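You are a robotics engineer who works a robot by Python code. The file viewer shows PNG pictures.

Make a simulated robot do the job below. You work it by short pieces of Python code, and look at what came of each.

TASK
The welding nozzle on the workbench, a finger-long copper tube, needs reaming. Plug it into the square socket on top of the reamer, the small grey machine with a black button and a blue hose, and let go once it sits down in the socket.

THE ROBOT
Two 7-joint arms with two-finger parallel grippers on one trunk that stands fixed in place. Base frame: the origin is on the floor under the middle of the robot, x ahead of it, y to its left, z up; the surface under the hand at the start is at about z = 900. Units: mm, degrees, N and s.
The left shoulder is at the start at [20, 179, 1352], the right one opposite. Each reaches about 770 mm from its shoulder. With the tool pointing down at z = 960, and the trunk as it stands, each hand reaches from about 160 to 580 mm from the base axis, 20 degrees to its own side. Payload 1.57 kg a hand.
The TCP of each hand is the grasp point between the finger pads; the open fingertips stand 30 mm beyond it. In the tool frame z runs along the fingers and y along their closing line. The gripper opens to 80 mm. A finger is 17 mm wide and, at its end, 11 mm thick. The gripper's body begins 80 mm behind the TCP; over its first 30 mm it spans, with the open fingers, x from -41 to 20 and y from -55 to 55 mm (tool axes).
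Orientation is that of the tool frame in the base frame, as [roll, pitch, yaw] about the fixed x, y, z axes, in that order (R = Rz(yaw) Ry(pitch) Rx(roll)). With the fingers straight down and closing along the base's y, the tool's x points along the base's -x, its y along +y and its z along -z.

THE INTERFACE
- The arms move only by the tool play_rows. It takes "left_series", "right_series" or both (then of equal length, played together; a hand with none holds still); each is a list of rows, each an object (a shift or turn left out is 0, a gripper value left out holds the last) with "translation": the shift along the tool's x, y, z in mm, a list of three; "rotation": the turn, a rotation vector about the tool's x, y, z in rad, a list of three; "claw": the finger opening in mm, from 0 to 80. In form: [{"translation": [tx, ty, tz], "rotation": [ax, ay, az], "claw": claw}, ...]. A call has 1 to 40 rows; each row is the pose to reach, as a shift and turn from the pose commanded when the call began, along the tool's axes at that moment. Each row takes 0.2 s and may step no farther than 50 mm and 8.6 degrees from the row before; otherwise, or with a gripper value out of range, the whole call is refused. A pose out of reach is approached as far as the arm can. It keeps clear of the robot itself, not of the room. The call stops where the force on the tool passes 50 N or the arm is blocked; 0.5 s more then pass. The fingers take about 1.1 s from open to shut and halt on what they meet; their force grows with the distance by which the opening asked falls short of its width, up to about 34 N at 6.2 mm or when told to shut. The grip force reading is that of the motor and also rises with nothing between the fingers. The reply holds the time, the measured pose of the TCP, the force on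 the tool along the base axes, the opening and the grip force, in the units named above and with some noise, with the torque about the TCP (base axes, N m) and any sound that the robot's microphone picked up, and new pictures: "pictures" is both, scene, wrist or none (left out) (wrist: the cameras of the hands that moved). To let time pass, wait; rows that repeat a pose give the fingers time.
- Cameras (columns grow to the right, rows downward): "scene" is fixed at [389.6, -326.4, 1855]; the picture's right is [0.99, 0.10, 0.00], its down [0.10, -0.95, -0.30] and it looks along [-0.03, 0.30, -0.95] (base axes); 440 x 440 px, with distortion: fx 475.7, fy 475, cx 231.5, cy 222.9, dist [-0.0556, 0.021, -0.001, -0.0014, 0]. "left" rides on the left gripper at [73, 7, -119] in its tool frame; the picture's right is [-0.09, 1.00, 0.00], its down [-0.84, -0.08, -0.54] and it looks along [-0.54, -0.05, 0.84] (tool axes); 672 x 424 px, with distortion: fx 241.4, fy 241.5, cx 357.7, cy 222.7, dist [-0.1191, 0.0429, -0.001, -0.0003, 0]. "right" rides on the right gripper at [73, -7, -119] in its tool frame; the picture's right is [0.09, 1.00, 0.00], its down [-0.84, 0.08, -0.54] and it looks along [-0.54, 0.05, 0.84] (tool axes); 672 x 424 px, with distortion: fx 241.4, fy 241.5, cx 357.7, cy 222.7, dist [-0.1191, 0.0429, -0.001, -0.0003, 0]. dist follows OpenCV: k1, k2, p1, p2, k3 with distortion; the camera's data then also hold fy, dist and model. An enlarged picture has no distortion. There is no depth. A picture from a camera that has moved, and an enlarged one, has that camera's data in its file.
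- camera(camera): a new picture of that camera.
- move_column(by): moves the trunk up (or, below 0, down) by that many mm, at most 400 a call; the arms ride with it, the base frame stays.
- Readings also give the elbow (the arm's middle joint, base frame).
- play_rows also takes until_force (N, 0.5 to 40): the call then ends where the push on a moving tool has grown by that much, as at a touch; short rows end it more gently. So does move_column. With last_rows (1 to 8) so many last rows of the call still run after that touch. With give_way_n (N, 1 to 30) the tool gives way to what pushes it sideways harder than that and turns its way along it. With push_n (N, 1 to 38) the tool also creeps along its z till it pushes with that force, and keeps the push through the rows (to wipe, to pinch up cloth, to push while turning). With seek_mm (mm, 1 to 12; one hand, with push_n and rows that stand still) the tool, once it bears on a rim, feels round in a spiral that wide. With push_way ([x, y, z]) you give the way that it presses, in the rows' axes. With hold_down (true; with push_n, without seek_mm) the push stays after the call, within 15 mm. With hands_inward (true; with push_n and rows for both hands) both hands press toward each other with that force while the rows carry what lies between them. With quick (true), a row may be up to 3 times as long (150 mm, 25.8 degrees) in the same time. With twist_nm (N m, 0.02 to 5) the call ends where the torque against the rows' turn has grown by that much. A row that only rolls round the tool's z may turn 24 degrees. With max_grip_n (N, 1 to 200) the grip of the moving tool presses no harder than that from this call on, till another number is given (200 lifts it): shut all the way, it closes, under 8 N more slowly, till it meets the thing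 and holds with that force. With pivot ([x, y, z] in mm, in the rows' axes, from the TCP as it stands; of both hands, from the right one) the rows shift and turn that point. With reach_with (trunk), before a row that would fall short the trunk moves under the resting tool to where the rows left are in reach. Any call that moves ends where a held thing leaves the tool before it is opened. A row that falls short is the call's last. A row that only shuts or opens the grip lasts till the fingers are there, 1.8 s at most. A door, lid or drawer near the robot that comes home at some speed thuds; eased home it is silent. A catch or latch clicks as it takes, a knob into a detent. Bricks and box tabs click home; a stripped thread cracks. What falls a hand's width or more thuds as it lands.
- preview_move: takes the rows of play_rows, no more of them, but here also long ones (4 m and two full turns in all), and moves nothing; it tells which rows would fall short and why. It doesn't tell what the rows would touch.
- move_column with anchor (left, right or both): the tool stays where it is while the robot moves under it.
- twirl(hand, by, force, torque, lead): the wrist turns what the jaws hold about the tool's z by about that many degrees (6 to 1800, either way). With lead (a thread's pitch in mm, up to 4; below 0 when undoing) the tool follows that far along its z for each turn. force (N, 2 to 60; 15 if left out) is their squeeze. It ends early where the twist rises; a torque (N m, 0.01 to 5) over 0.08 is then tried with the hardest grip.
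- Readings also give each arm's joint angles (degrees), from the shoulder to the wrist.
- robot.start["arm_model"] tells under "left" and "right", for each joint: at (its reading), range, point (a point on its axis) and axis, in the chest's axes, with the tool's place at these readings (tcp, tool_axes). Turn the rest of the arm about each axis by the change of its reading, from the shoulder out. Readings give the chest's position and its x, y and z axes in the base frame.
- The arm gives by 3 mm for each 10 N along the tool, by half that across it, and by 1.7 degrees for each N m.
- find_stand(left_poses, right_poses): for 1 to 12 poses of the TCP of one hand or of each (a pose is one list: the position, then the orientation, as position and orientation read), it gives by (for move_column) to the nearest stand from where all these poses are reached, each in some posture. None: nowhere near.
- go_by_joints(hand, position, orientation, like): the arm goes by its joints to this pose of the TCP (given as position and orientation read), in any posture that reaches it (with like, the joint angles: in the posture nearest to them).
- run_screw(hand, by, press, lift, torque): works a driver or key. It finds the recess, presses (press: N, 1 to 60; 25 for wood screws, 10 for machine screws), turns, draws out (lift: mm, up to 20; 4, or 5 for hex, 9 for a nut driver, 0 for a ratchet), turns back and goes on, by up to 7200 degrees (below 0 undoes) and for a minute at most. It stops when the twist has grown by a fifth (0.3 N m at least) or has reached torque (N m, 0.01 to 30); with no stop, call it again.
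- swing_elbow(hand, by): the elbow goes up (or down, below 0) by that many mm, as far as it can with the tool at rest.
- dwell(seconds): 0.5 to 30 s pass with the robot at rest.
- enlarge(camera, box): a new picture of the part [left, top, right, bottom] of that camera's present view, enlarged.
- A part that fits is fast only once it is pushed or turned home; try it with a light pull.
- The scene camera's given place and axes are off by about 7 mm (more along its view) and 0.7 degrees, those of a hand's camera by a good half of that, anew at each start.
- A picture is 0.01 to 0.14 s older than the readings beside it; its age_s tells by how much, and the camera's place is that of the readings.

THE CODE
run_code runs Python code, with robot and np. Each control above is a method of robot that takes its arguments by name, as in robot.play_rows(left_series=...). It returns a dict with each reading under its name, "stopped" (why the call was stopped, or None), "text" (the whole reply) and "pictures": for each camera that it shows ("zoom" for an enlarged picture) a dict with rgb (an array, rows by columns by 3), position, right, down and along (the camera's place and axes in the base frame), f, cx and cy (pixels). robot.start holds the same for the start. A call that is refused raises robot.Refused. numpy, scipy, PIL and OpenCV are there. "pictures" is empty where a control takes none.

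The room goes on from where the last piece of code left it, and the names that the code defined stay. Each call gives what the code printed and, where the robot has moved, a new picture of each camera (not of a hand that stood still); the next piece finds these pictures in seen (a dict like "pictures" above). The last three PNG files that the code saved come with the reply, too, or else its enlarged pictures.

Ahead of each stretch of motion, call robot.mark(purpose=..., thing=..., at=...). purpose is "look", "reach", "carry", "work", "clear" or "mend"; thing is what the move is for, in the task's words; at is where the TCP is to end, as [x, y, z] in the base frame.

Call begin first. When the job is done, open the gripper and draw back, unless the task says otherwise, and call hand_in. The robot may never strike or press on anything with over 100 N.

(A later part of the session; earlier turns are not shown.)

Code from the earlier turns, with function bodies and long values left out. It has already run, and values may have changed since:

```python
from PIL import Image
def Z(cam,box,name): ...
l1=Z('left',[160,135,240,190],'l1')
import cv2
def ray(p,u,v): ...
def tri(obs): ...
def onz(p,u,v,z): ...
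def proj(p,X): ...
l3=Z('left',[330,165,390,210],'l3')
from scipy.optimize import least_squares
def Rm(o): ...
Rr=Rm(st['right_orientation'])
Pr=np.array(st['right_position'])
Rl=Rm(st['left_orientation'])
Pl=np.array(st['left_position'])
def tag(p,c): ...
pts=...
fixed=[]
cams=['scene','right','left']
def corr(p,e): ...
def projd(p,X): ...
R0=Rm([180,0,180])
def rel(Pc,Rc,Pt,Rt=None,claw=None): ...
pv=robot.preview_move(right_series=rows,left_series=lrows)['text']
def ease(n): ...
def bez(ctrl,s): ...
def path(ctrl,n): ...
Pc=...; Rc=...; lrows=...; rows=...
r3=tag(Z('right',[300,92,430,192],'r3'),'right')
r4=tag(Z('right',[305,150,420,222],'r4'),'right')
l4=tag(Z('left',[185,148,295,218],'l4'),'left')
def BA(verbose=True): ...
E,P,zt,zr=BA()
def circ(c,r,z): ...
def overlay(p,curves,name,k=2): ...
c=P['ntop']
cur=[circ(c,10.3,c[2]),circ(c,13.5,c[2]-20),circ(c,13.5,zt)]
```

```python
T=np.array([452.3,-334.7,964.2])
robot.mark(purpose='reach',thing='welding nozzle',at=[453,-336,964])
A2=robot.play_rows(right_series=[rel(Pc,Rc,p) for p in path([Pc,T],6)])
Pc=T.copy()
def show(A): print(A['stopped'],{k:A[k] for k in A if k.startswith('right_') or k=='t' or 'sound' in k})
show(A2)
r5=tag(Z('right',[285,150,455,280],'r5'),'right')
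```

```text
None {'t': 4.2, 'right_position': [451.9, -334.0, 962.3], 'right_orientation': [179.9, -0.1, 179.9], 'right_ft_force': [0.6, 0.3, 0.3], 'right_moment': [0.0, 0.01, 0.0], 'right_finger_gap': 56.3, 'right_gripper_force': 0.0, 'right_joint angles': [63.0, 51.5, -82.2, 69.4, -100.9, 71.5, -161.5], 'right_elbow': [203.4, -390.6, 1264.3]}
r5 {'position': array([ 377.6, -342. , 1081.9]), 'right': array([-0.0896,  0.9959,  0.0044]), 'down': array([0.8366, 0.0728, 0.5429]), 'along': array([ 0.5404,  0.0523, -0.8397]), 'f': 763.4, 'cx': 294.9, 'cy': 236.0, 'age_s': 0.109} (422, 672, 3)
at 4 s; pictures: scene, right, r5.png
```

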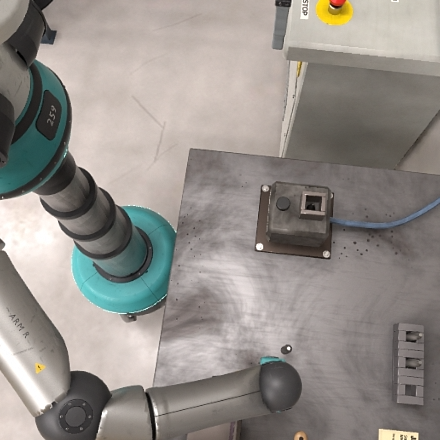

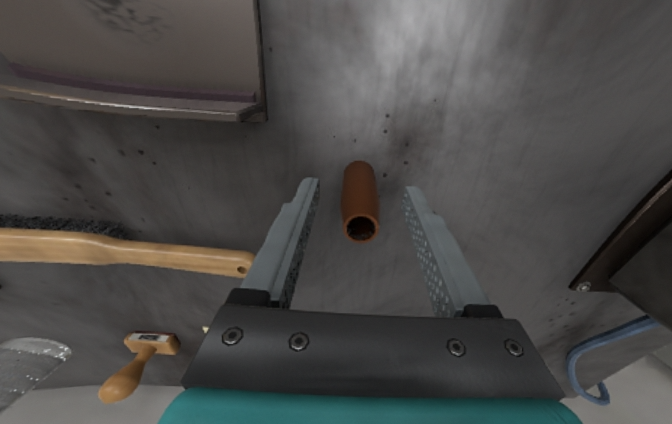

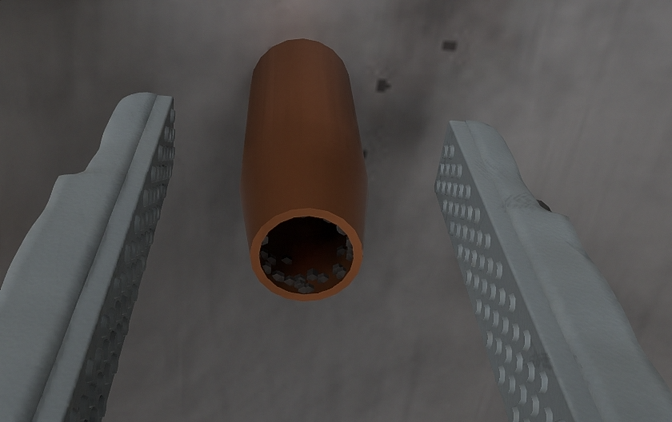

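```python
for n,uv in {'ntop':(306.5,254.5),'sp0':(449.5,46),'sp1':(382.5,86)}.items(): pts[n].append((r5,*uv))
E,P,zt,zr=BA()
print(P['ntop']-A2['right_position'])
q=corr(l3,E['left'])
# socket depth from the near wall and the far inner wall
def onx(p,u,v,x):
    o,d=ray(p,u,v);return o+d*(x-o[0])/d[0]
print(onx(q,320,68,P['oc0'][0]),onx(q,338,241,P['ic2'][0]))
```

```text
cost 25.69858473087152 246
scene [ -5.41  -2.71 -13.81   0.13   0.03  -0.6 ]
right [-2.84  1.06  3.63  0.14  0.21  0.12]
left [ 4.92  2.7  13.26  0.    0.43  0.  ]
left [-0.36  0.04  0.08  0.01 -0.04 -0.  ]
left [ 0.22 -0.01  0.11 -0.    0.05  0.  ]
right [ 0.17  0.04 -0.09 -0.01  0.04  0.02]
right [-0.28  0.07 -0.08  0.01 -0.02 -0.01]
right [ 0.25 -0.09  0.05  0.01  0.01 -0.  ]
ntop [ 452.8 -335.5  972.4] [0.7 0.4 1.1]
tip [ 486.8 -269.5  972. ] [0.7 0.5 1.1]
cut [ 506.8    0.3 1013.2] [0.8 0.6 1.1]
btn [ 451.     0.5 1004.9] [0.8 0.7 1.3]
bc [484.2 -22.4 989.5] [0.9 0.8 1.7]
oc0 [ 484.3  -22.3 1022.2] [0.8 0.7 1.1]
oc1 [ 484.5   23.1 1022.2] [0.8 0.7 1.1]
oc2 [ 529.5   22.9 1022.3] [0.9 0.8 1.1]
oc3 [ 529.3  -22.5 1022.3] [0.9 0.7 1.1]
ic0 [ 491.7  -13.8 1022.2] [0.8 0.7 1.1]
ic1 [ 491.7   15.1 1022.3] [0.8 0.7 1.1]
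ic2 [ 522.    15.1 1022.3] [0.9 0.7 1.1]
ic3 [ 521.7  -14.4 1022.2] [0.9 0.7 1.1]
tc [238.3 146.1 896.5] [1.4 1.8 1.4]
table 896.5653040799746 rim 1022.2731092213791
[ 0.9261233  -1.48369684 10.12573697]
[484.26393835   0.49798891 988.63136755] [521.97969705   0.99845824 989.97941979]
at 4 s; pictures: none, as the robot has not moved
```

```python
T=Pc+np.array([0.6,-1.1,1.8])
A3=robot.play_rows(right_series=[rel(Pc,Rc,T,claw=42),rel(Pc,Rc,T,claw=30),rel(Pc,Rc,T,claw=0)])
Pc=T.copy();show(A3)
r6=tag(Z('right',[305,150,420,250],'r6'),'right')
```

```text
None {'t': 5.3, 'right_position': [453.4, -337.4, 965.3], 'right_orientation': [179.9, -0.1, 179.9], 'right_ft_force': [1.1, -0.5, 0.5], 'right_mean force': [0.05, 0.03, 0.03], 'right_moment': [-0.01, 0.03, 0.0], 'right_finger_gap': 24.5, 'right_gripper_force': 34.4, 'right_joint angles': [63.2, 51.5, -82.0, 69.0, -100.8, 71.8, -161.8], 'right_elbow': [203.2, -389.0, 1265.7]}
r6 {'position': array([ 381.1, -342.6, 1084.2]), 'right': array([-0.0926,  0.9957,  0.0043]), 'down': array([0.837 , 0.0754, 0.542 ]), 'along': array([ 0.5393,  0.0538, -0.8404]), 'f': 1004.9, 'cx': 315.1, 'cy': 307.6, 'age_s': 0.113} (422, 672, 3)
at 5 s; pictures: scene, right, r6.png
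```

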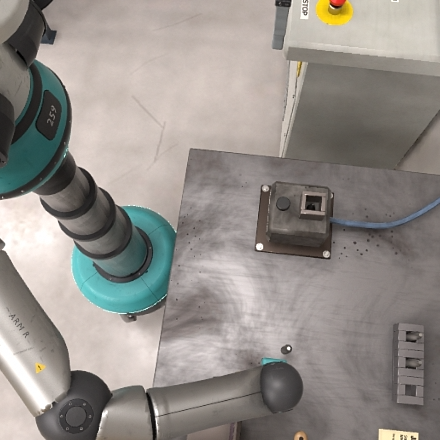

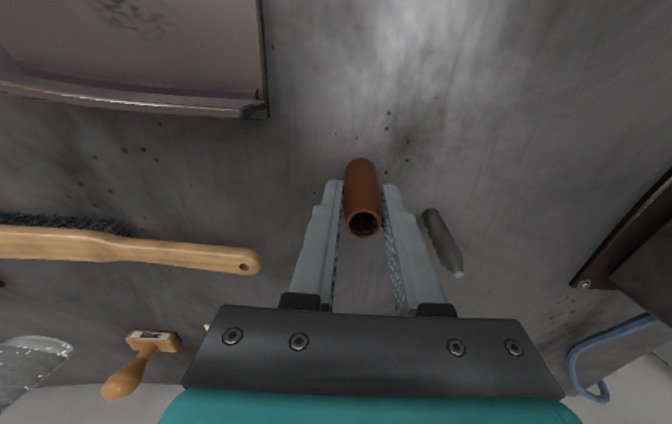

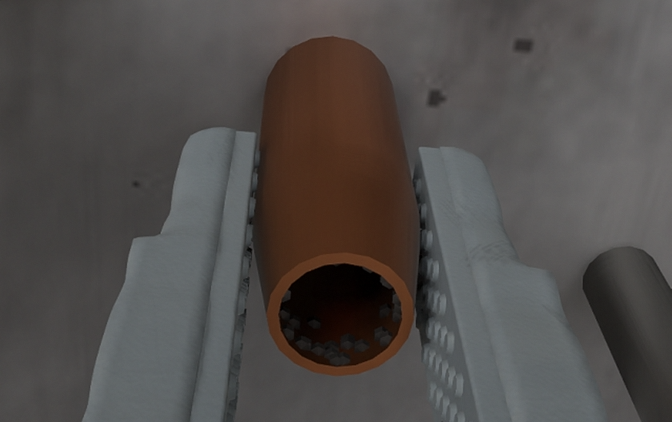

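```python
T=np.array([506.8,0.0,1104.])
W=path([Pc,[453,-336,1140],[453,-336,1150],[507,0,1160],T],19)
steps=np.linalg.norm(np.diff([Pc]+W,axis=0),axis=1)
clear=min(np.hypot(w[0]-487,w[1]+269.5) for w in W if w[2]-69<990)
print(steps.max(),clear,np.round(W))
assert steps.max()<48 and clear>50
robot.mark(purpose='carry',thing='welding nozzle',at=[507,0,1059])
A4=robot.play_rows(right_series=[rel(Pc,Rc,p) for p in W])
Pc=T.copy();show(A4)
r7=tag(Z('right',[305,130,420,245],'r7'),'right')
l5=tag(Z('left',[165,170,275,250],'l5'),'left')
```

```text
39.16511330502829 71.89820563754074 [[ 453. -336.  969.]
 [ 453. -336.  979.]
 [ 453. -336.  995.]
 [ 453. -335. 1016.]
 [ 453. -333. 1042.]
 [ 455. -326. 1073.]
 [ 457. -308. 1102.]
 [ 462. -278. 1122.]
 [ 468. -242. 1134.]
 [ 474. -203. 1139.]
 [ 480. -165. 1142.]
 [ 486. -129. 1141.]
 [ 492.  -95. 1139.]
 [ 497.  -65. 1135.]
 [ 501.  -39. 1130.]
 [ 504.  -19. 1123.]
 [ 506.   -6. 1115.]
 [ 507.   -0. 1107.]
 [ 507.    0. 1104.]]
None {'t': 9.5, 'right_position': [506.7, 0.5, 1102.1], 'right_orientation': [179.9, -0.1, 179.9], 'right_ft_force': [-0.1, 1.0, -1.2], 'right_moment': [0.03, 0.03, -0.01], 'right_finger_gap': 24.5, 'right_gripper_force': 33.7, 'right_joint angles': [82.0, 7.0, -82.9, 56.9, -99.9, 90.6, -130.6], 'right_elbow': [308.5, -185.7, 1313.8]}
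r7 {'position': array([ 433.9,   -7.3, 1221.7]), 'right': array([-0.0901,  0.9959,  0.0034]), 'down': array([0.8369, 0.0739, 0.5423]), 'along': array([ 0.5398,  0.0517, -0.8402]), 'f': 868.7, 'cx': 317.9, 'cy': 341.1, 'age_s': 0.097} (422, 672, 3)
l5 {'position': array([ 328.5,  225.1, 1391.6]), 'right': array([ 0.0921,  0.9958, -0.0012]), 'down': array([ 0.837 , -0.0768,  0.5418]), 'along': array([ 0.5394, -0.0509, -0.8405]), 'f': 1191.7, 'cx': 1052.1, 'cy': 277.3, 'age_s': 0.116} (422, 672, 3)
at 10 s; pictures: scene, right, r7.png, l5.png
```

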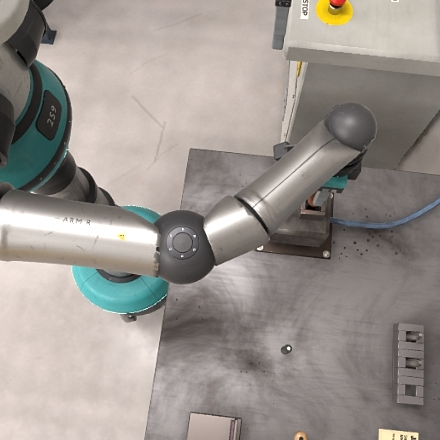

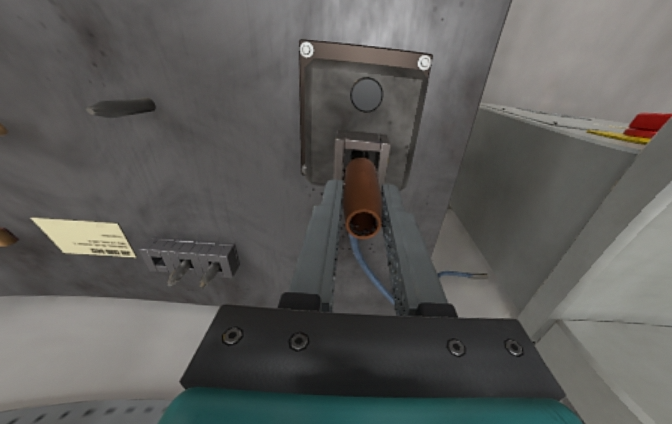

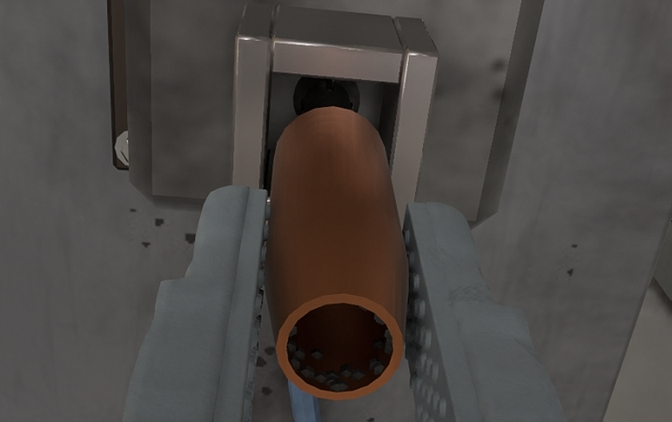

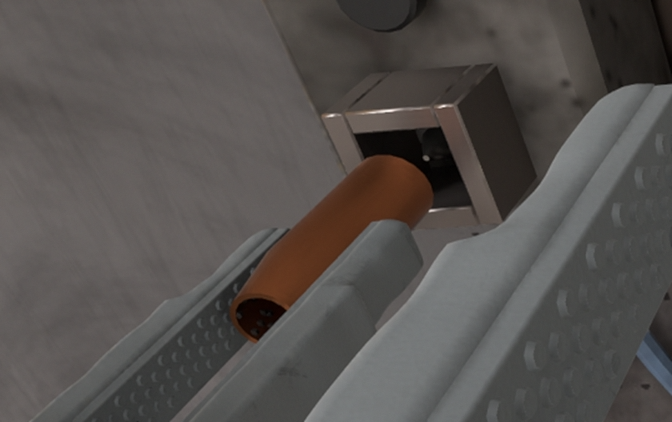

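```python
sc=np.mean([P['oc%d'%i] for i in range(4)],0);print(sc)
def sq(c,h,z): return np.array([[c[0]+a*h,c[1]+b*h,z] for a,b in [(-1,-1),(-1,1),(1,1),(1,-1),(-1,-1)]])
zb=A4['right_position'][2]-68.7
cur=[sq(sc,14.8,zr),sq(sc,22.7,zr),circ(sc,12.5,zb),circ(sc,9.4,zb+76)]
overlay(r7,cur,'o1');overlay(l5,cur,'o2')
```

```text
[ 506.86915019    0.28604668 1022.27048073]
at 10 s; pictures: o1.png, o2.png
```

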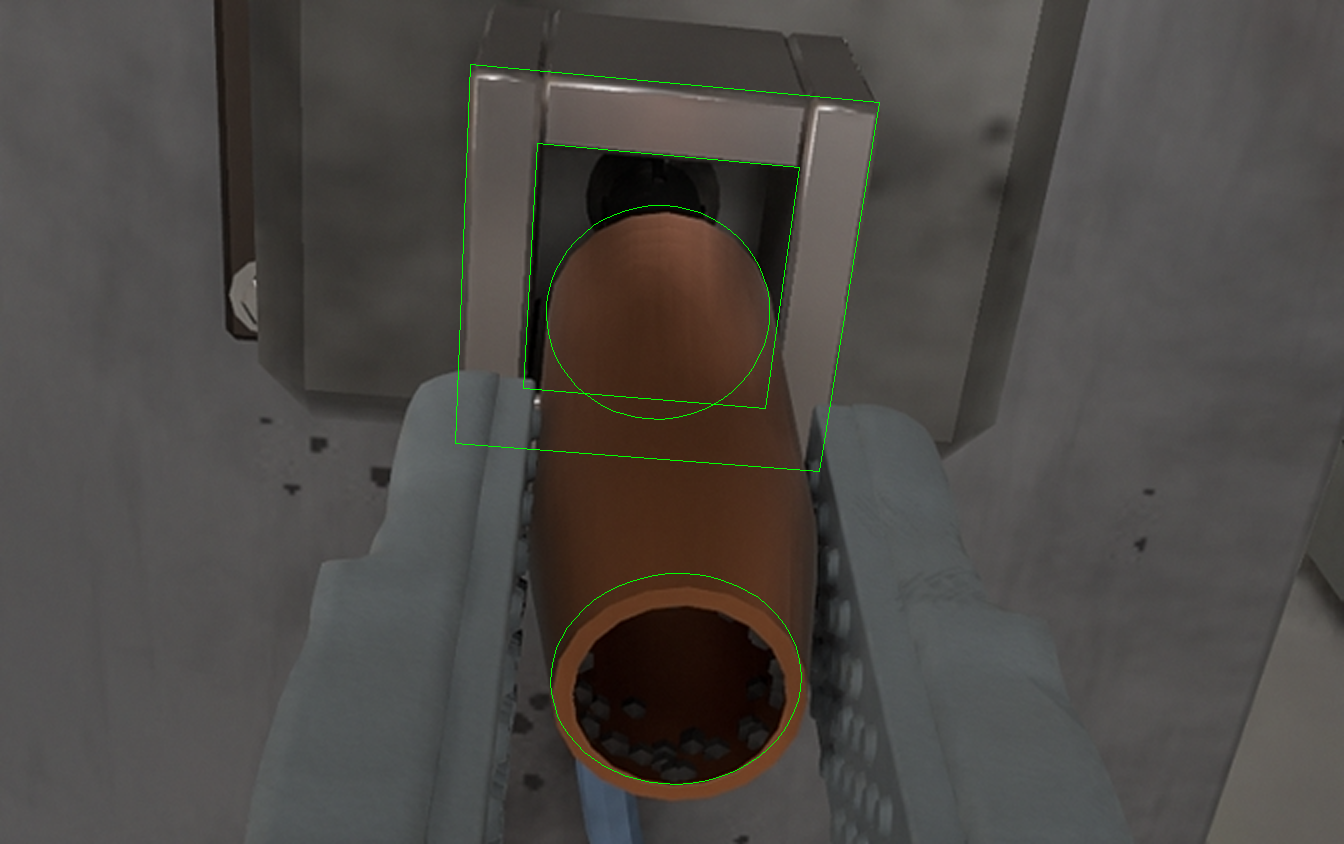

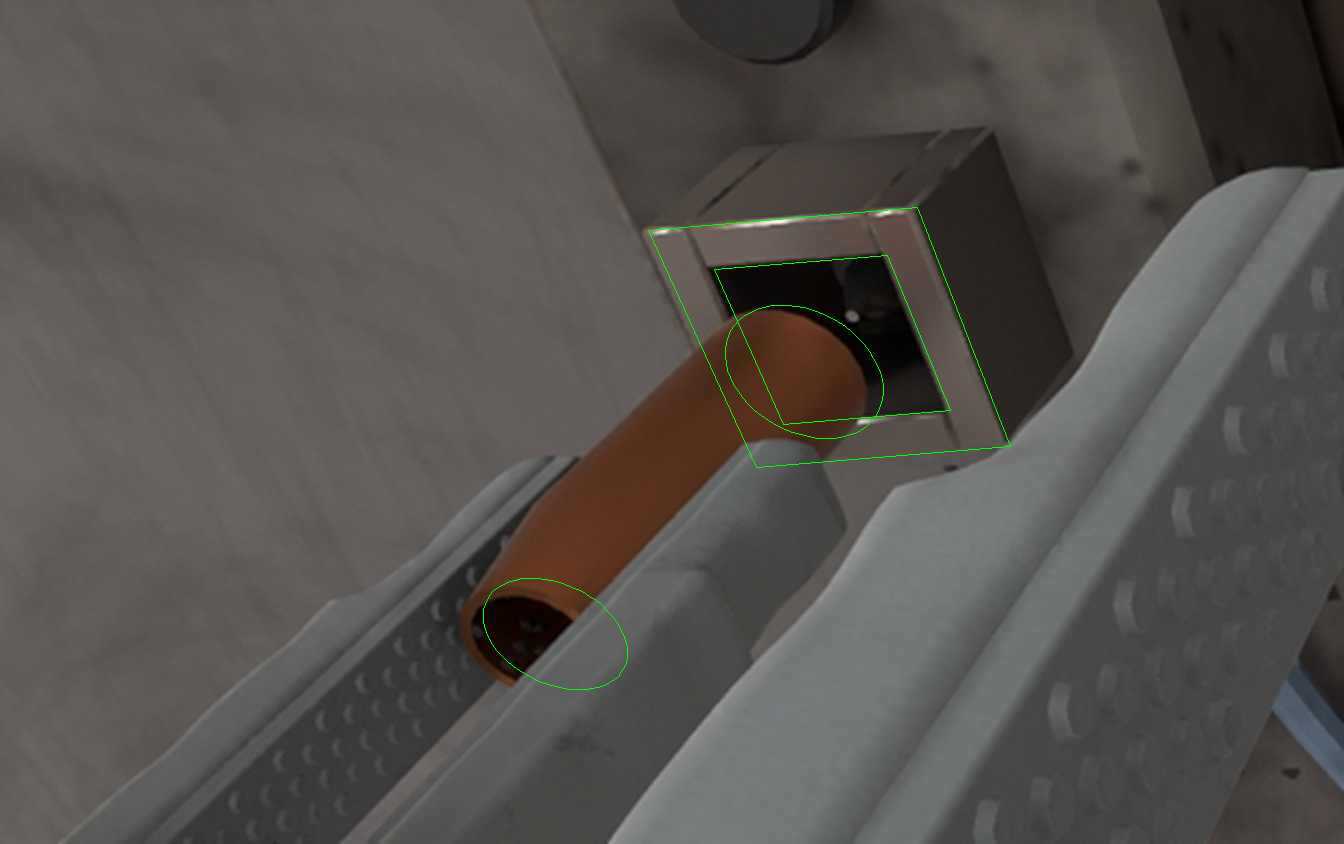

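```python
dz=[4,9,14,19,24,29,33,36,39,41,43,44.5,46,47.5,49,50,51]
robot.mark(purpose='carry',thing='welding nozzle into the reamer socket',at=[507,0,1058])
A5=robot.play_rows(right_series=[{'translation':[0,0,float(d)]} for d in dz],until_force=5)
print(A5['text'])
r8=tag(Z('right',[300,140,430,250],'r8'),'right')
l6=tag(Z('left',[185,170,275,235],'l6'),'left')
s3=tag(Z('scene',[280,170,350,240],'s3'),'scene')
```

```text
t: 13.5
left_position: [401.9, 219.1, 1273.4]
left_orientation: [-180.0, 0.0, -180.0]
left_ft_force: [0.8, 0.0, 0.0]
left_moment: [0.0, -0.02, -0.03]
left_finger_gap: 80.1
left_gripper_force: 0.0
left_joint angles: [104.0, 52.8, -83.4, 99.3, -78.4, 106.0, -131.3]
left_elbow: [211.8, 395.8, 1401.8]
right_position: [506.5, 1.0, 1054.3]
right_orientation: [179.9, -0.1, 179.9]
right_ft_force: [-0.8, -0.2, 0.4]
right_moment: [-0.03, 0.0, 0.01]
right_finger_gap: 24.5
right_gripper_force: 34.1
right_joint angles: [77.7, 5.7, -85.0, 53.3, -102.0, 85.5, -132.3]
right_elbow: [306.7, -182.0, 1291.2]
right joints allow a turn about the tool's z of: [310.0, -40.0]
trunk travel left (down, up): [-405.0, 165.0]
chest position: [0.3, -0.3, 1351.5]
chest axes: [[1.0, 0.0, 0.0001], [0.0, 1.0, 0.0], [-0.0001, 0.0, 1.0]]
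stopped in row 17 (right hand): the force on the tool changed by as much as was asked; the commanded pose now lies on the row's line, as far along as the tool got
r8 {'position': array([ 433.4,   -7.1, 1174.2]), 'right': array([-0.0891,  0.9961,  0.0043]), 'down': array([0.8372, 0.0726, 0.542 ]), 'along': array([ 0.5396,  0.0519, -0.8403]), 'f': 907.4, 'cx': 307.2, 'cy': 318.1, 'age_s': 0.1} (422, 672, 3)
l6 {'position': array([ 328.3,  225.1, 1391.7]), 'right': array([ 0.0917,  0.9958, -0.0012]), 'down': array([ 0.8369, -0.0765,  0.5419]), 'along': array([ 0.5395, -0.0507, -0.8405]), 'f': 1479.8, 'cx': 1154.2, 'cy': 341.5, 'age_s': 0.119} (422, 672, 3)
s3 {'position': array([ 389.6, -326.4, 1855. ]), 'right': array([0.9946, 0.1038, 0.    ]), 'down': array([ 0.0989, -0.9473, -0.3046]), 'along': array([-0.0316,  0.303 , -0.9525]), 'f': 2967.9, 'cx': -302.8, 'cy': 332.1, 'age_s': 0.114} (440, 440, 3)
at 14 s; pictures: scene, right, r8.png, l6.png, s3.png
```

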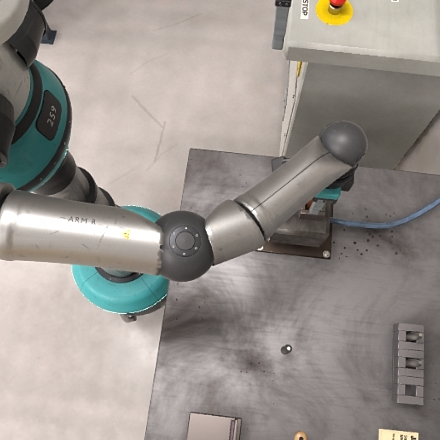

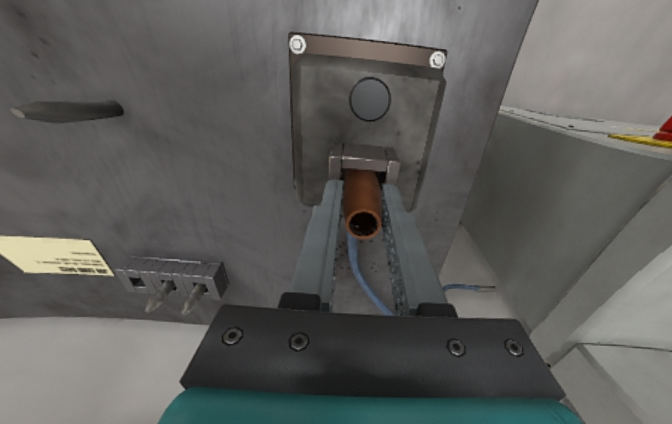

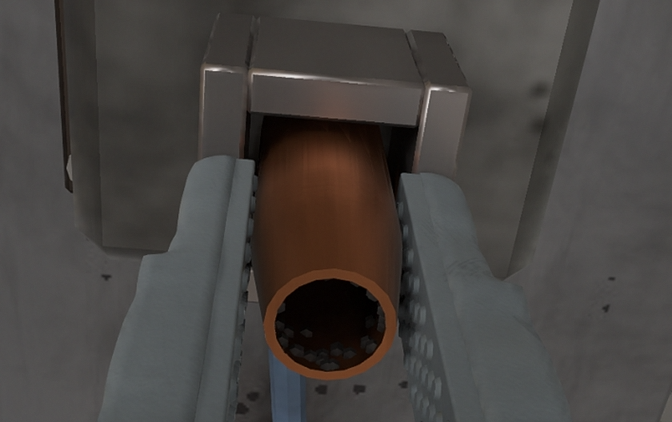

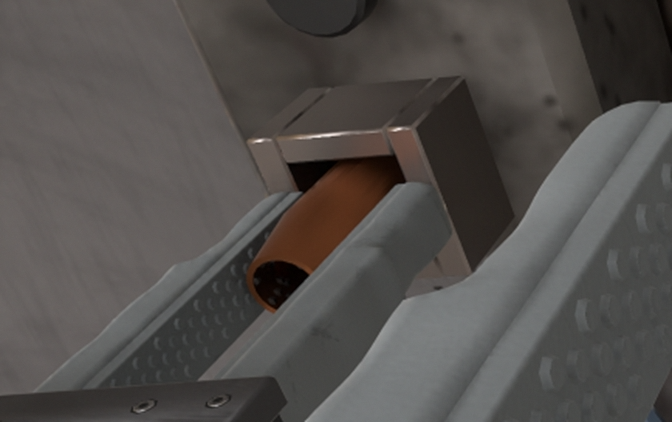

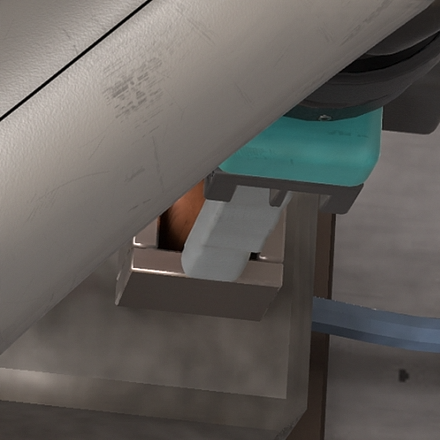

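```python
qr=corr(r8,E['right']);ql=corr(l6,E['left'])
top=tri([(qr,330,324),(ql,281,287)]);print('top',top,'base',top[0][2]-75.9)
print('rim corner',tri([(qr,469,88),(ql,414,126)]),tri([(qr,201,64),(ql,248,140)]))
print('outer foot',tri([(qr,444,32),(ql,462,77)]))
print('finger tip',tri([(qr,402,173),(ql,396,184)]))
```

```text
top (array([ 504.4,    0.4, 1067.3]), [0.5, 0.5]) base 991.4
rim corner (array([ 483.5,   23. , 1023.6]), [0.2, 0.2]) (array([ 483.2,  -21.7, 1024. ]), [0.3, 0.3])
outer foot (array([483.1,  23.1, 991.3]), [0.3, 0.3])
finger tip (array([ 498.5,   13.6, 1026.1]), [0.1, 0.1])
at 14 s; pictures: none, as the robot has not moved
```

```python
robot.mark(purpose='clear',thing='welding nozzle',at=[490,-60,1190])
Pc=np.array([506.8,0,1055.])
W=path([Pc,[506.8,0,1130],[506.8,0,1165],[490,-60,1190]],8)
rows=[{'claw':52}]+[rel(Pc,Rc,p,claw=min(80,52+5*i)) for i,p in enumerate(W)]
A6=robot.play_rows(right_series=rows)
show(A6)
r9=tag(Z('right',[370,105,500,205],'r9'),'right')
l7=tag(Z('left',[185,170,275,235],'l7'),'left')
s4=tag(Z('scene',[280,160,350,230],'s4'),'scene')
```

```text
None {'t': 16.2, 'right_position': [491.0, -61.0, 1189.9], 'right_orientation': [179.7, 0.2, 179.9], 'right_ft_force': [-0.1, 0.2, 0.2], 'right_moment': [0.03, 0.01, 0.03], 'right_finger_gap': 79.4, 'right_gripper_force': 0.1, 'right_joint angles': [89.5, 20.0, -79.0, 71.9, -93.8, 99.8, -128.3], 'right_elbow': [303.0, -256.0, 1352.9]}
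r9 {'position': array([ 417.5,  -68.7, 1308.5]), 'right': array([-0.0901,  0.9959,  0.0045]), 'down': array([0.8348, 0.0731, 0.5456]), 'along': array([ 0.5431,  0.0529, -0.838 ]), 'f': 951.0, 'cx': 13.7, 'cy': 492.1, 'age_s': 0.094} (422, 672, 3)
l7 {'position': array([ 328.4,  225. , 1391.6]), 'right': array([ 0.0918,  0.9958, -0.0013]), 'down': array([ 0.837 , -0.0765,  0.5418]), 'along': array([ 0.5394, -0.0509, -0.8406]), 'f': 1479.8, 'cx': 1154.2, 'cy': 341.5, 'age_s': 0.113} (422, 672, 3)
s4 {'position': array([ 389.6, -326.4, 1855. ]), 'right': array([0.9946, 0.1038, 0.    ]), 'down': array([ 0.0989, -0.9473, -0.3046]), 'along': array([-0.0316,  0.303 , -0.9525]), 'f': 2964.3, 'cx': -302.5, 'cy': 394.5, 'age_s': 0.108} (440, 440, 3)
at 16 s; pictures: scene, right, r9.png, l7.png, s4.png
```

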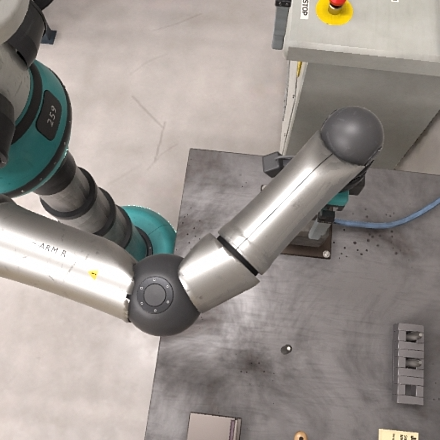

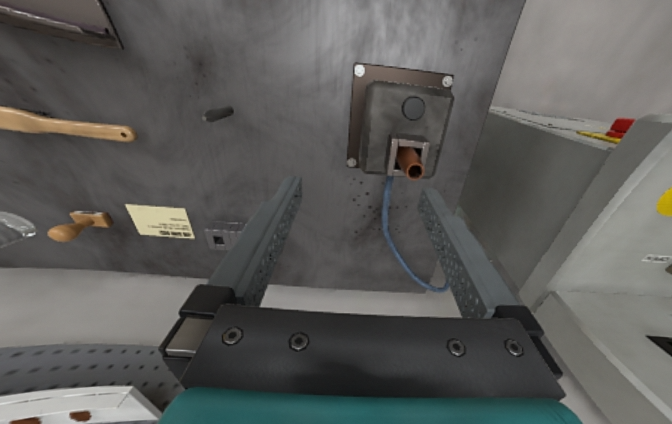

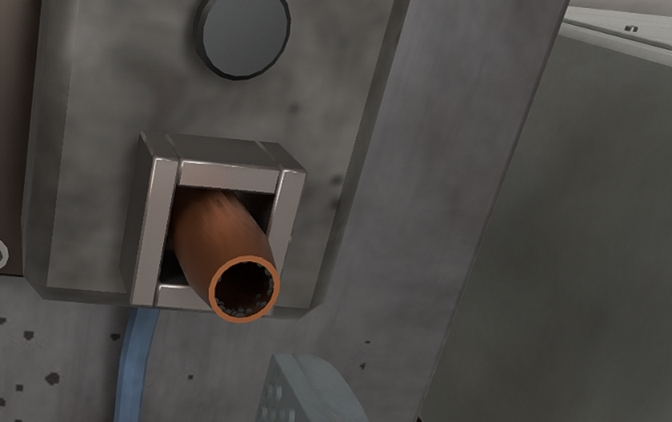

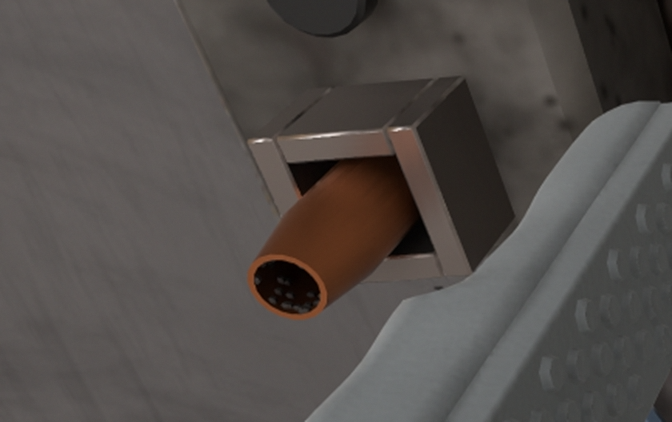

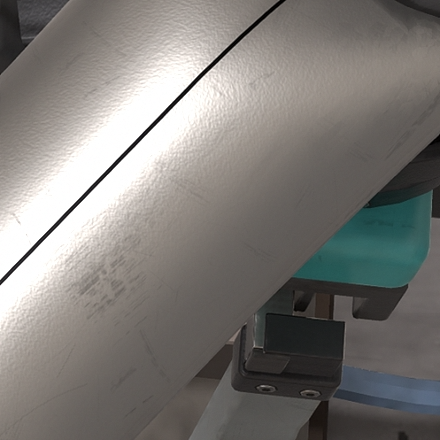

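```python
qr=corr(r9,E['right']);ql=corr(l7,E['left'])
top=tri([(qr,244,289),(ql,287.5,287)]);print('top',top,'base',top[0][2]-75.9)
print('rim',tri([(qr,306,172),(ql,414,126)]),tri([(qr,155,158),(ql,248,140)]))
print('foot',tri([(qr,279,142),(ql,462,77)]))
```

```text
top (array([ 506.4,    0.1, 1065.1]), [0.2, 0.2]) base 989.1999999999999
rim (array([ 484.4,   22.6, 1023.1]), [0.5, 0.5]) (array([ 484.2,  -22.1, 1023.5]), [0.5, 0.5])
foot (array([483.8,  22.5, 990.3]), [0.0, 0.0])
at 16 s; pictures: none, as the robot has not moved
```

Request:
hand_in()

```text
Handed in.
```

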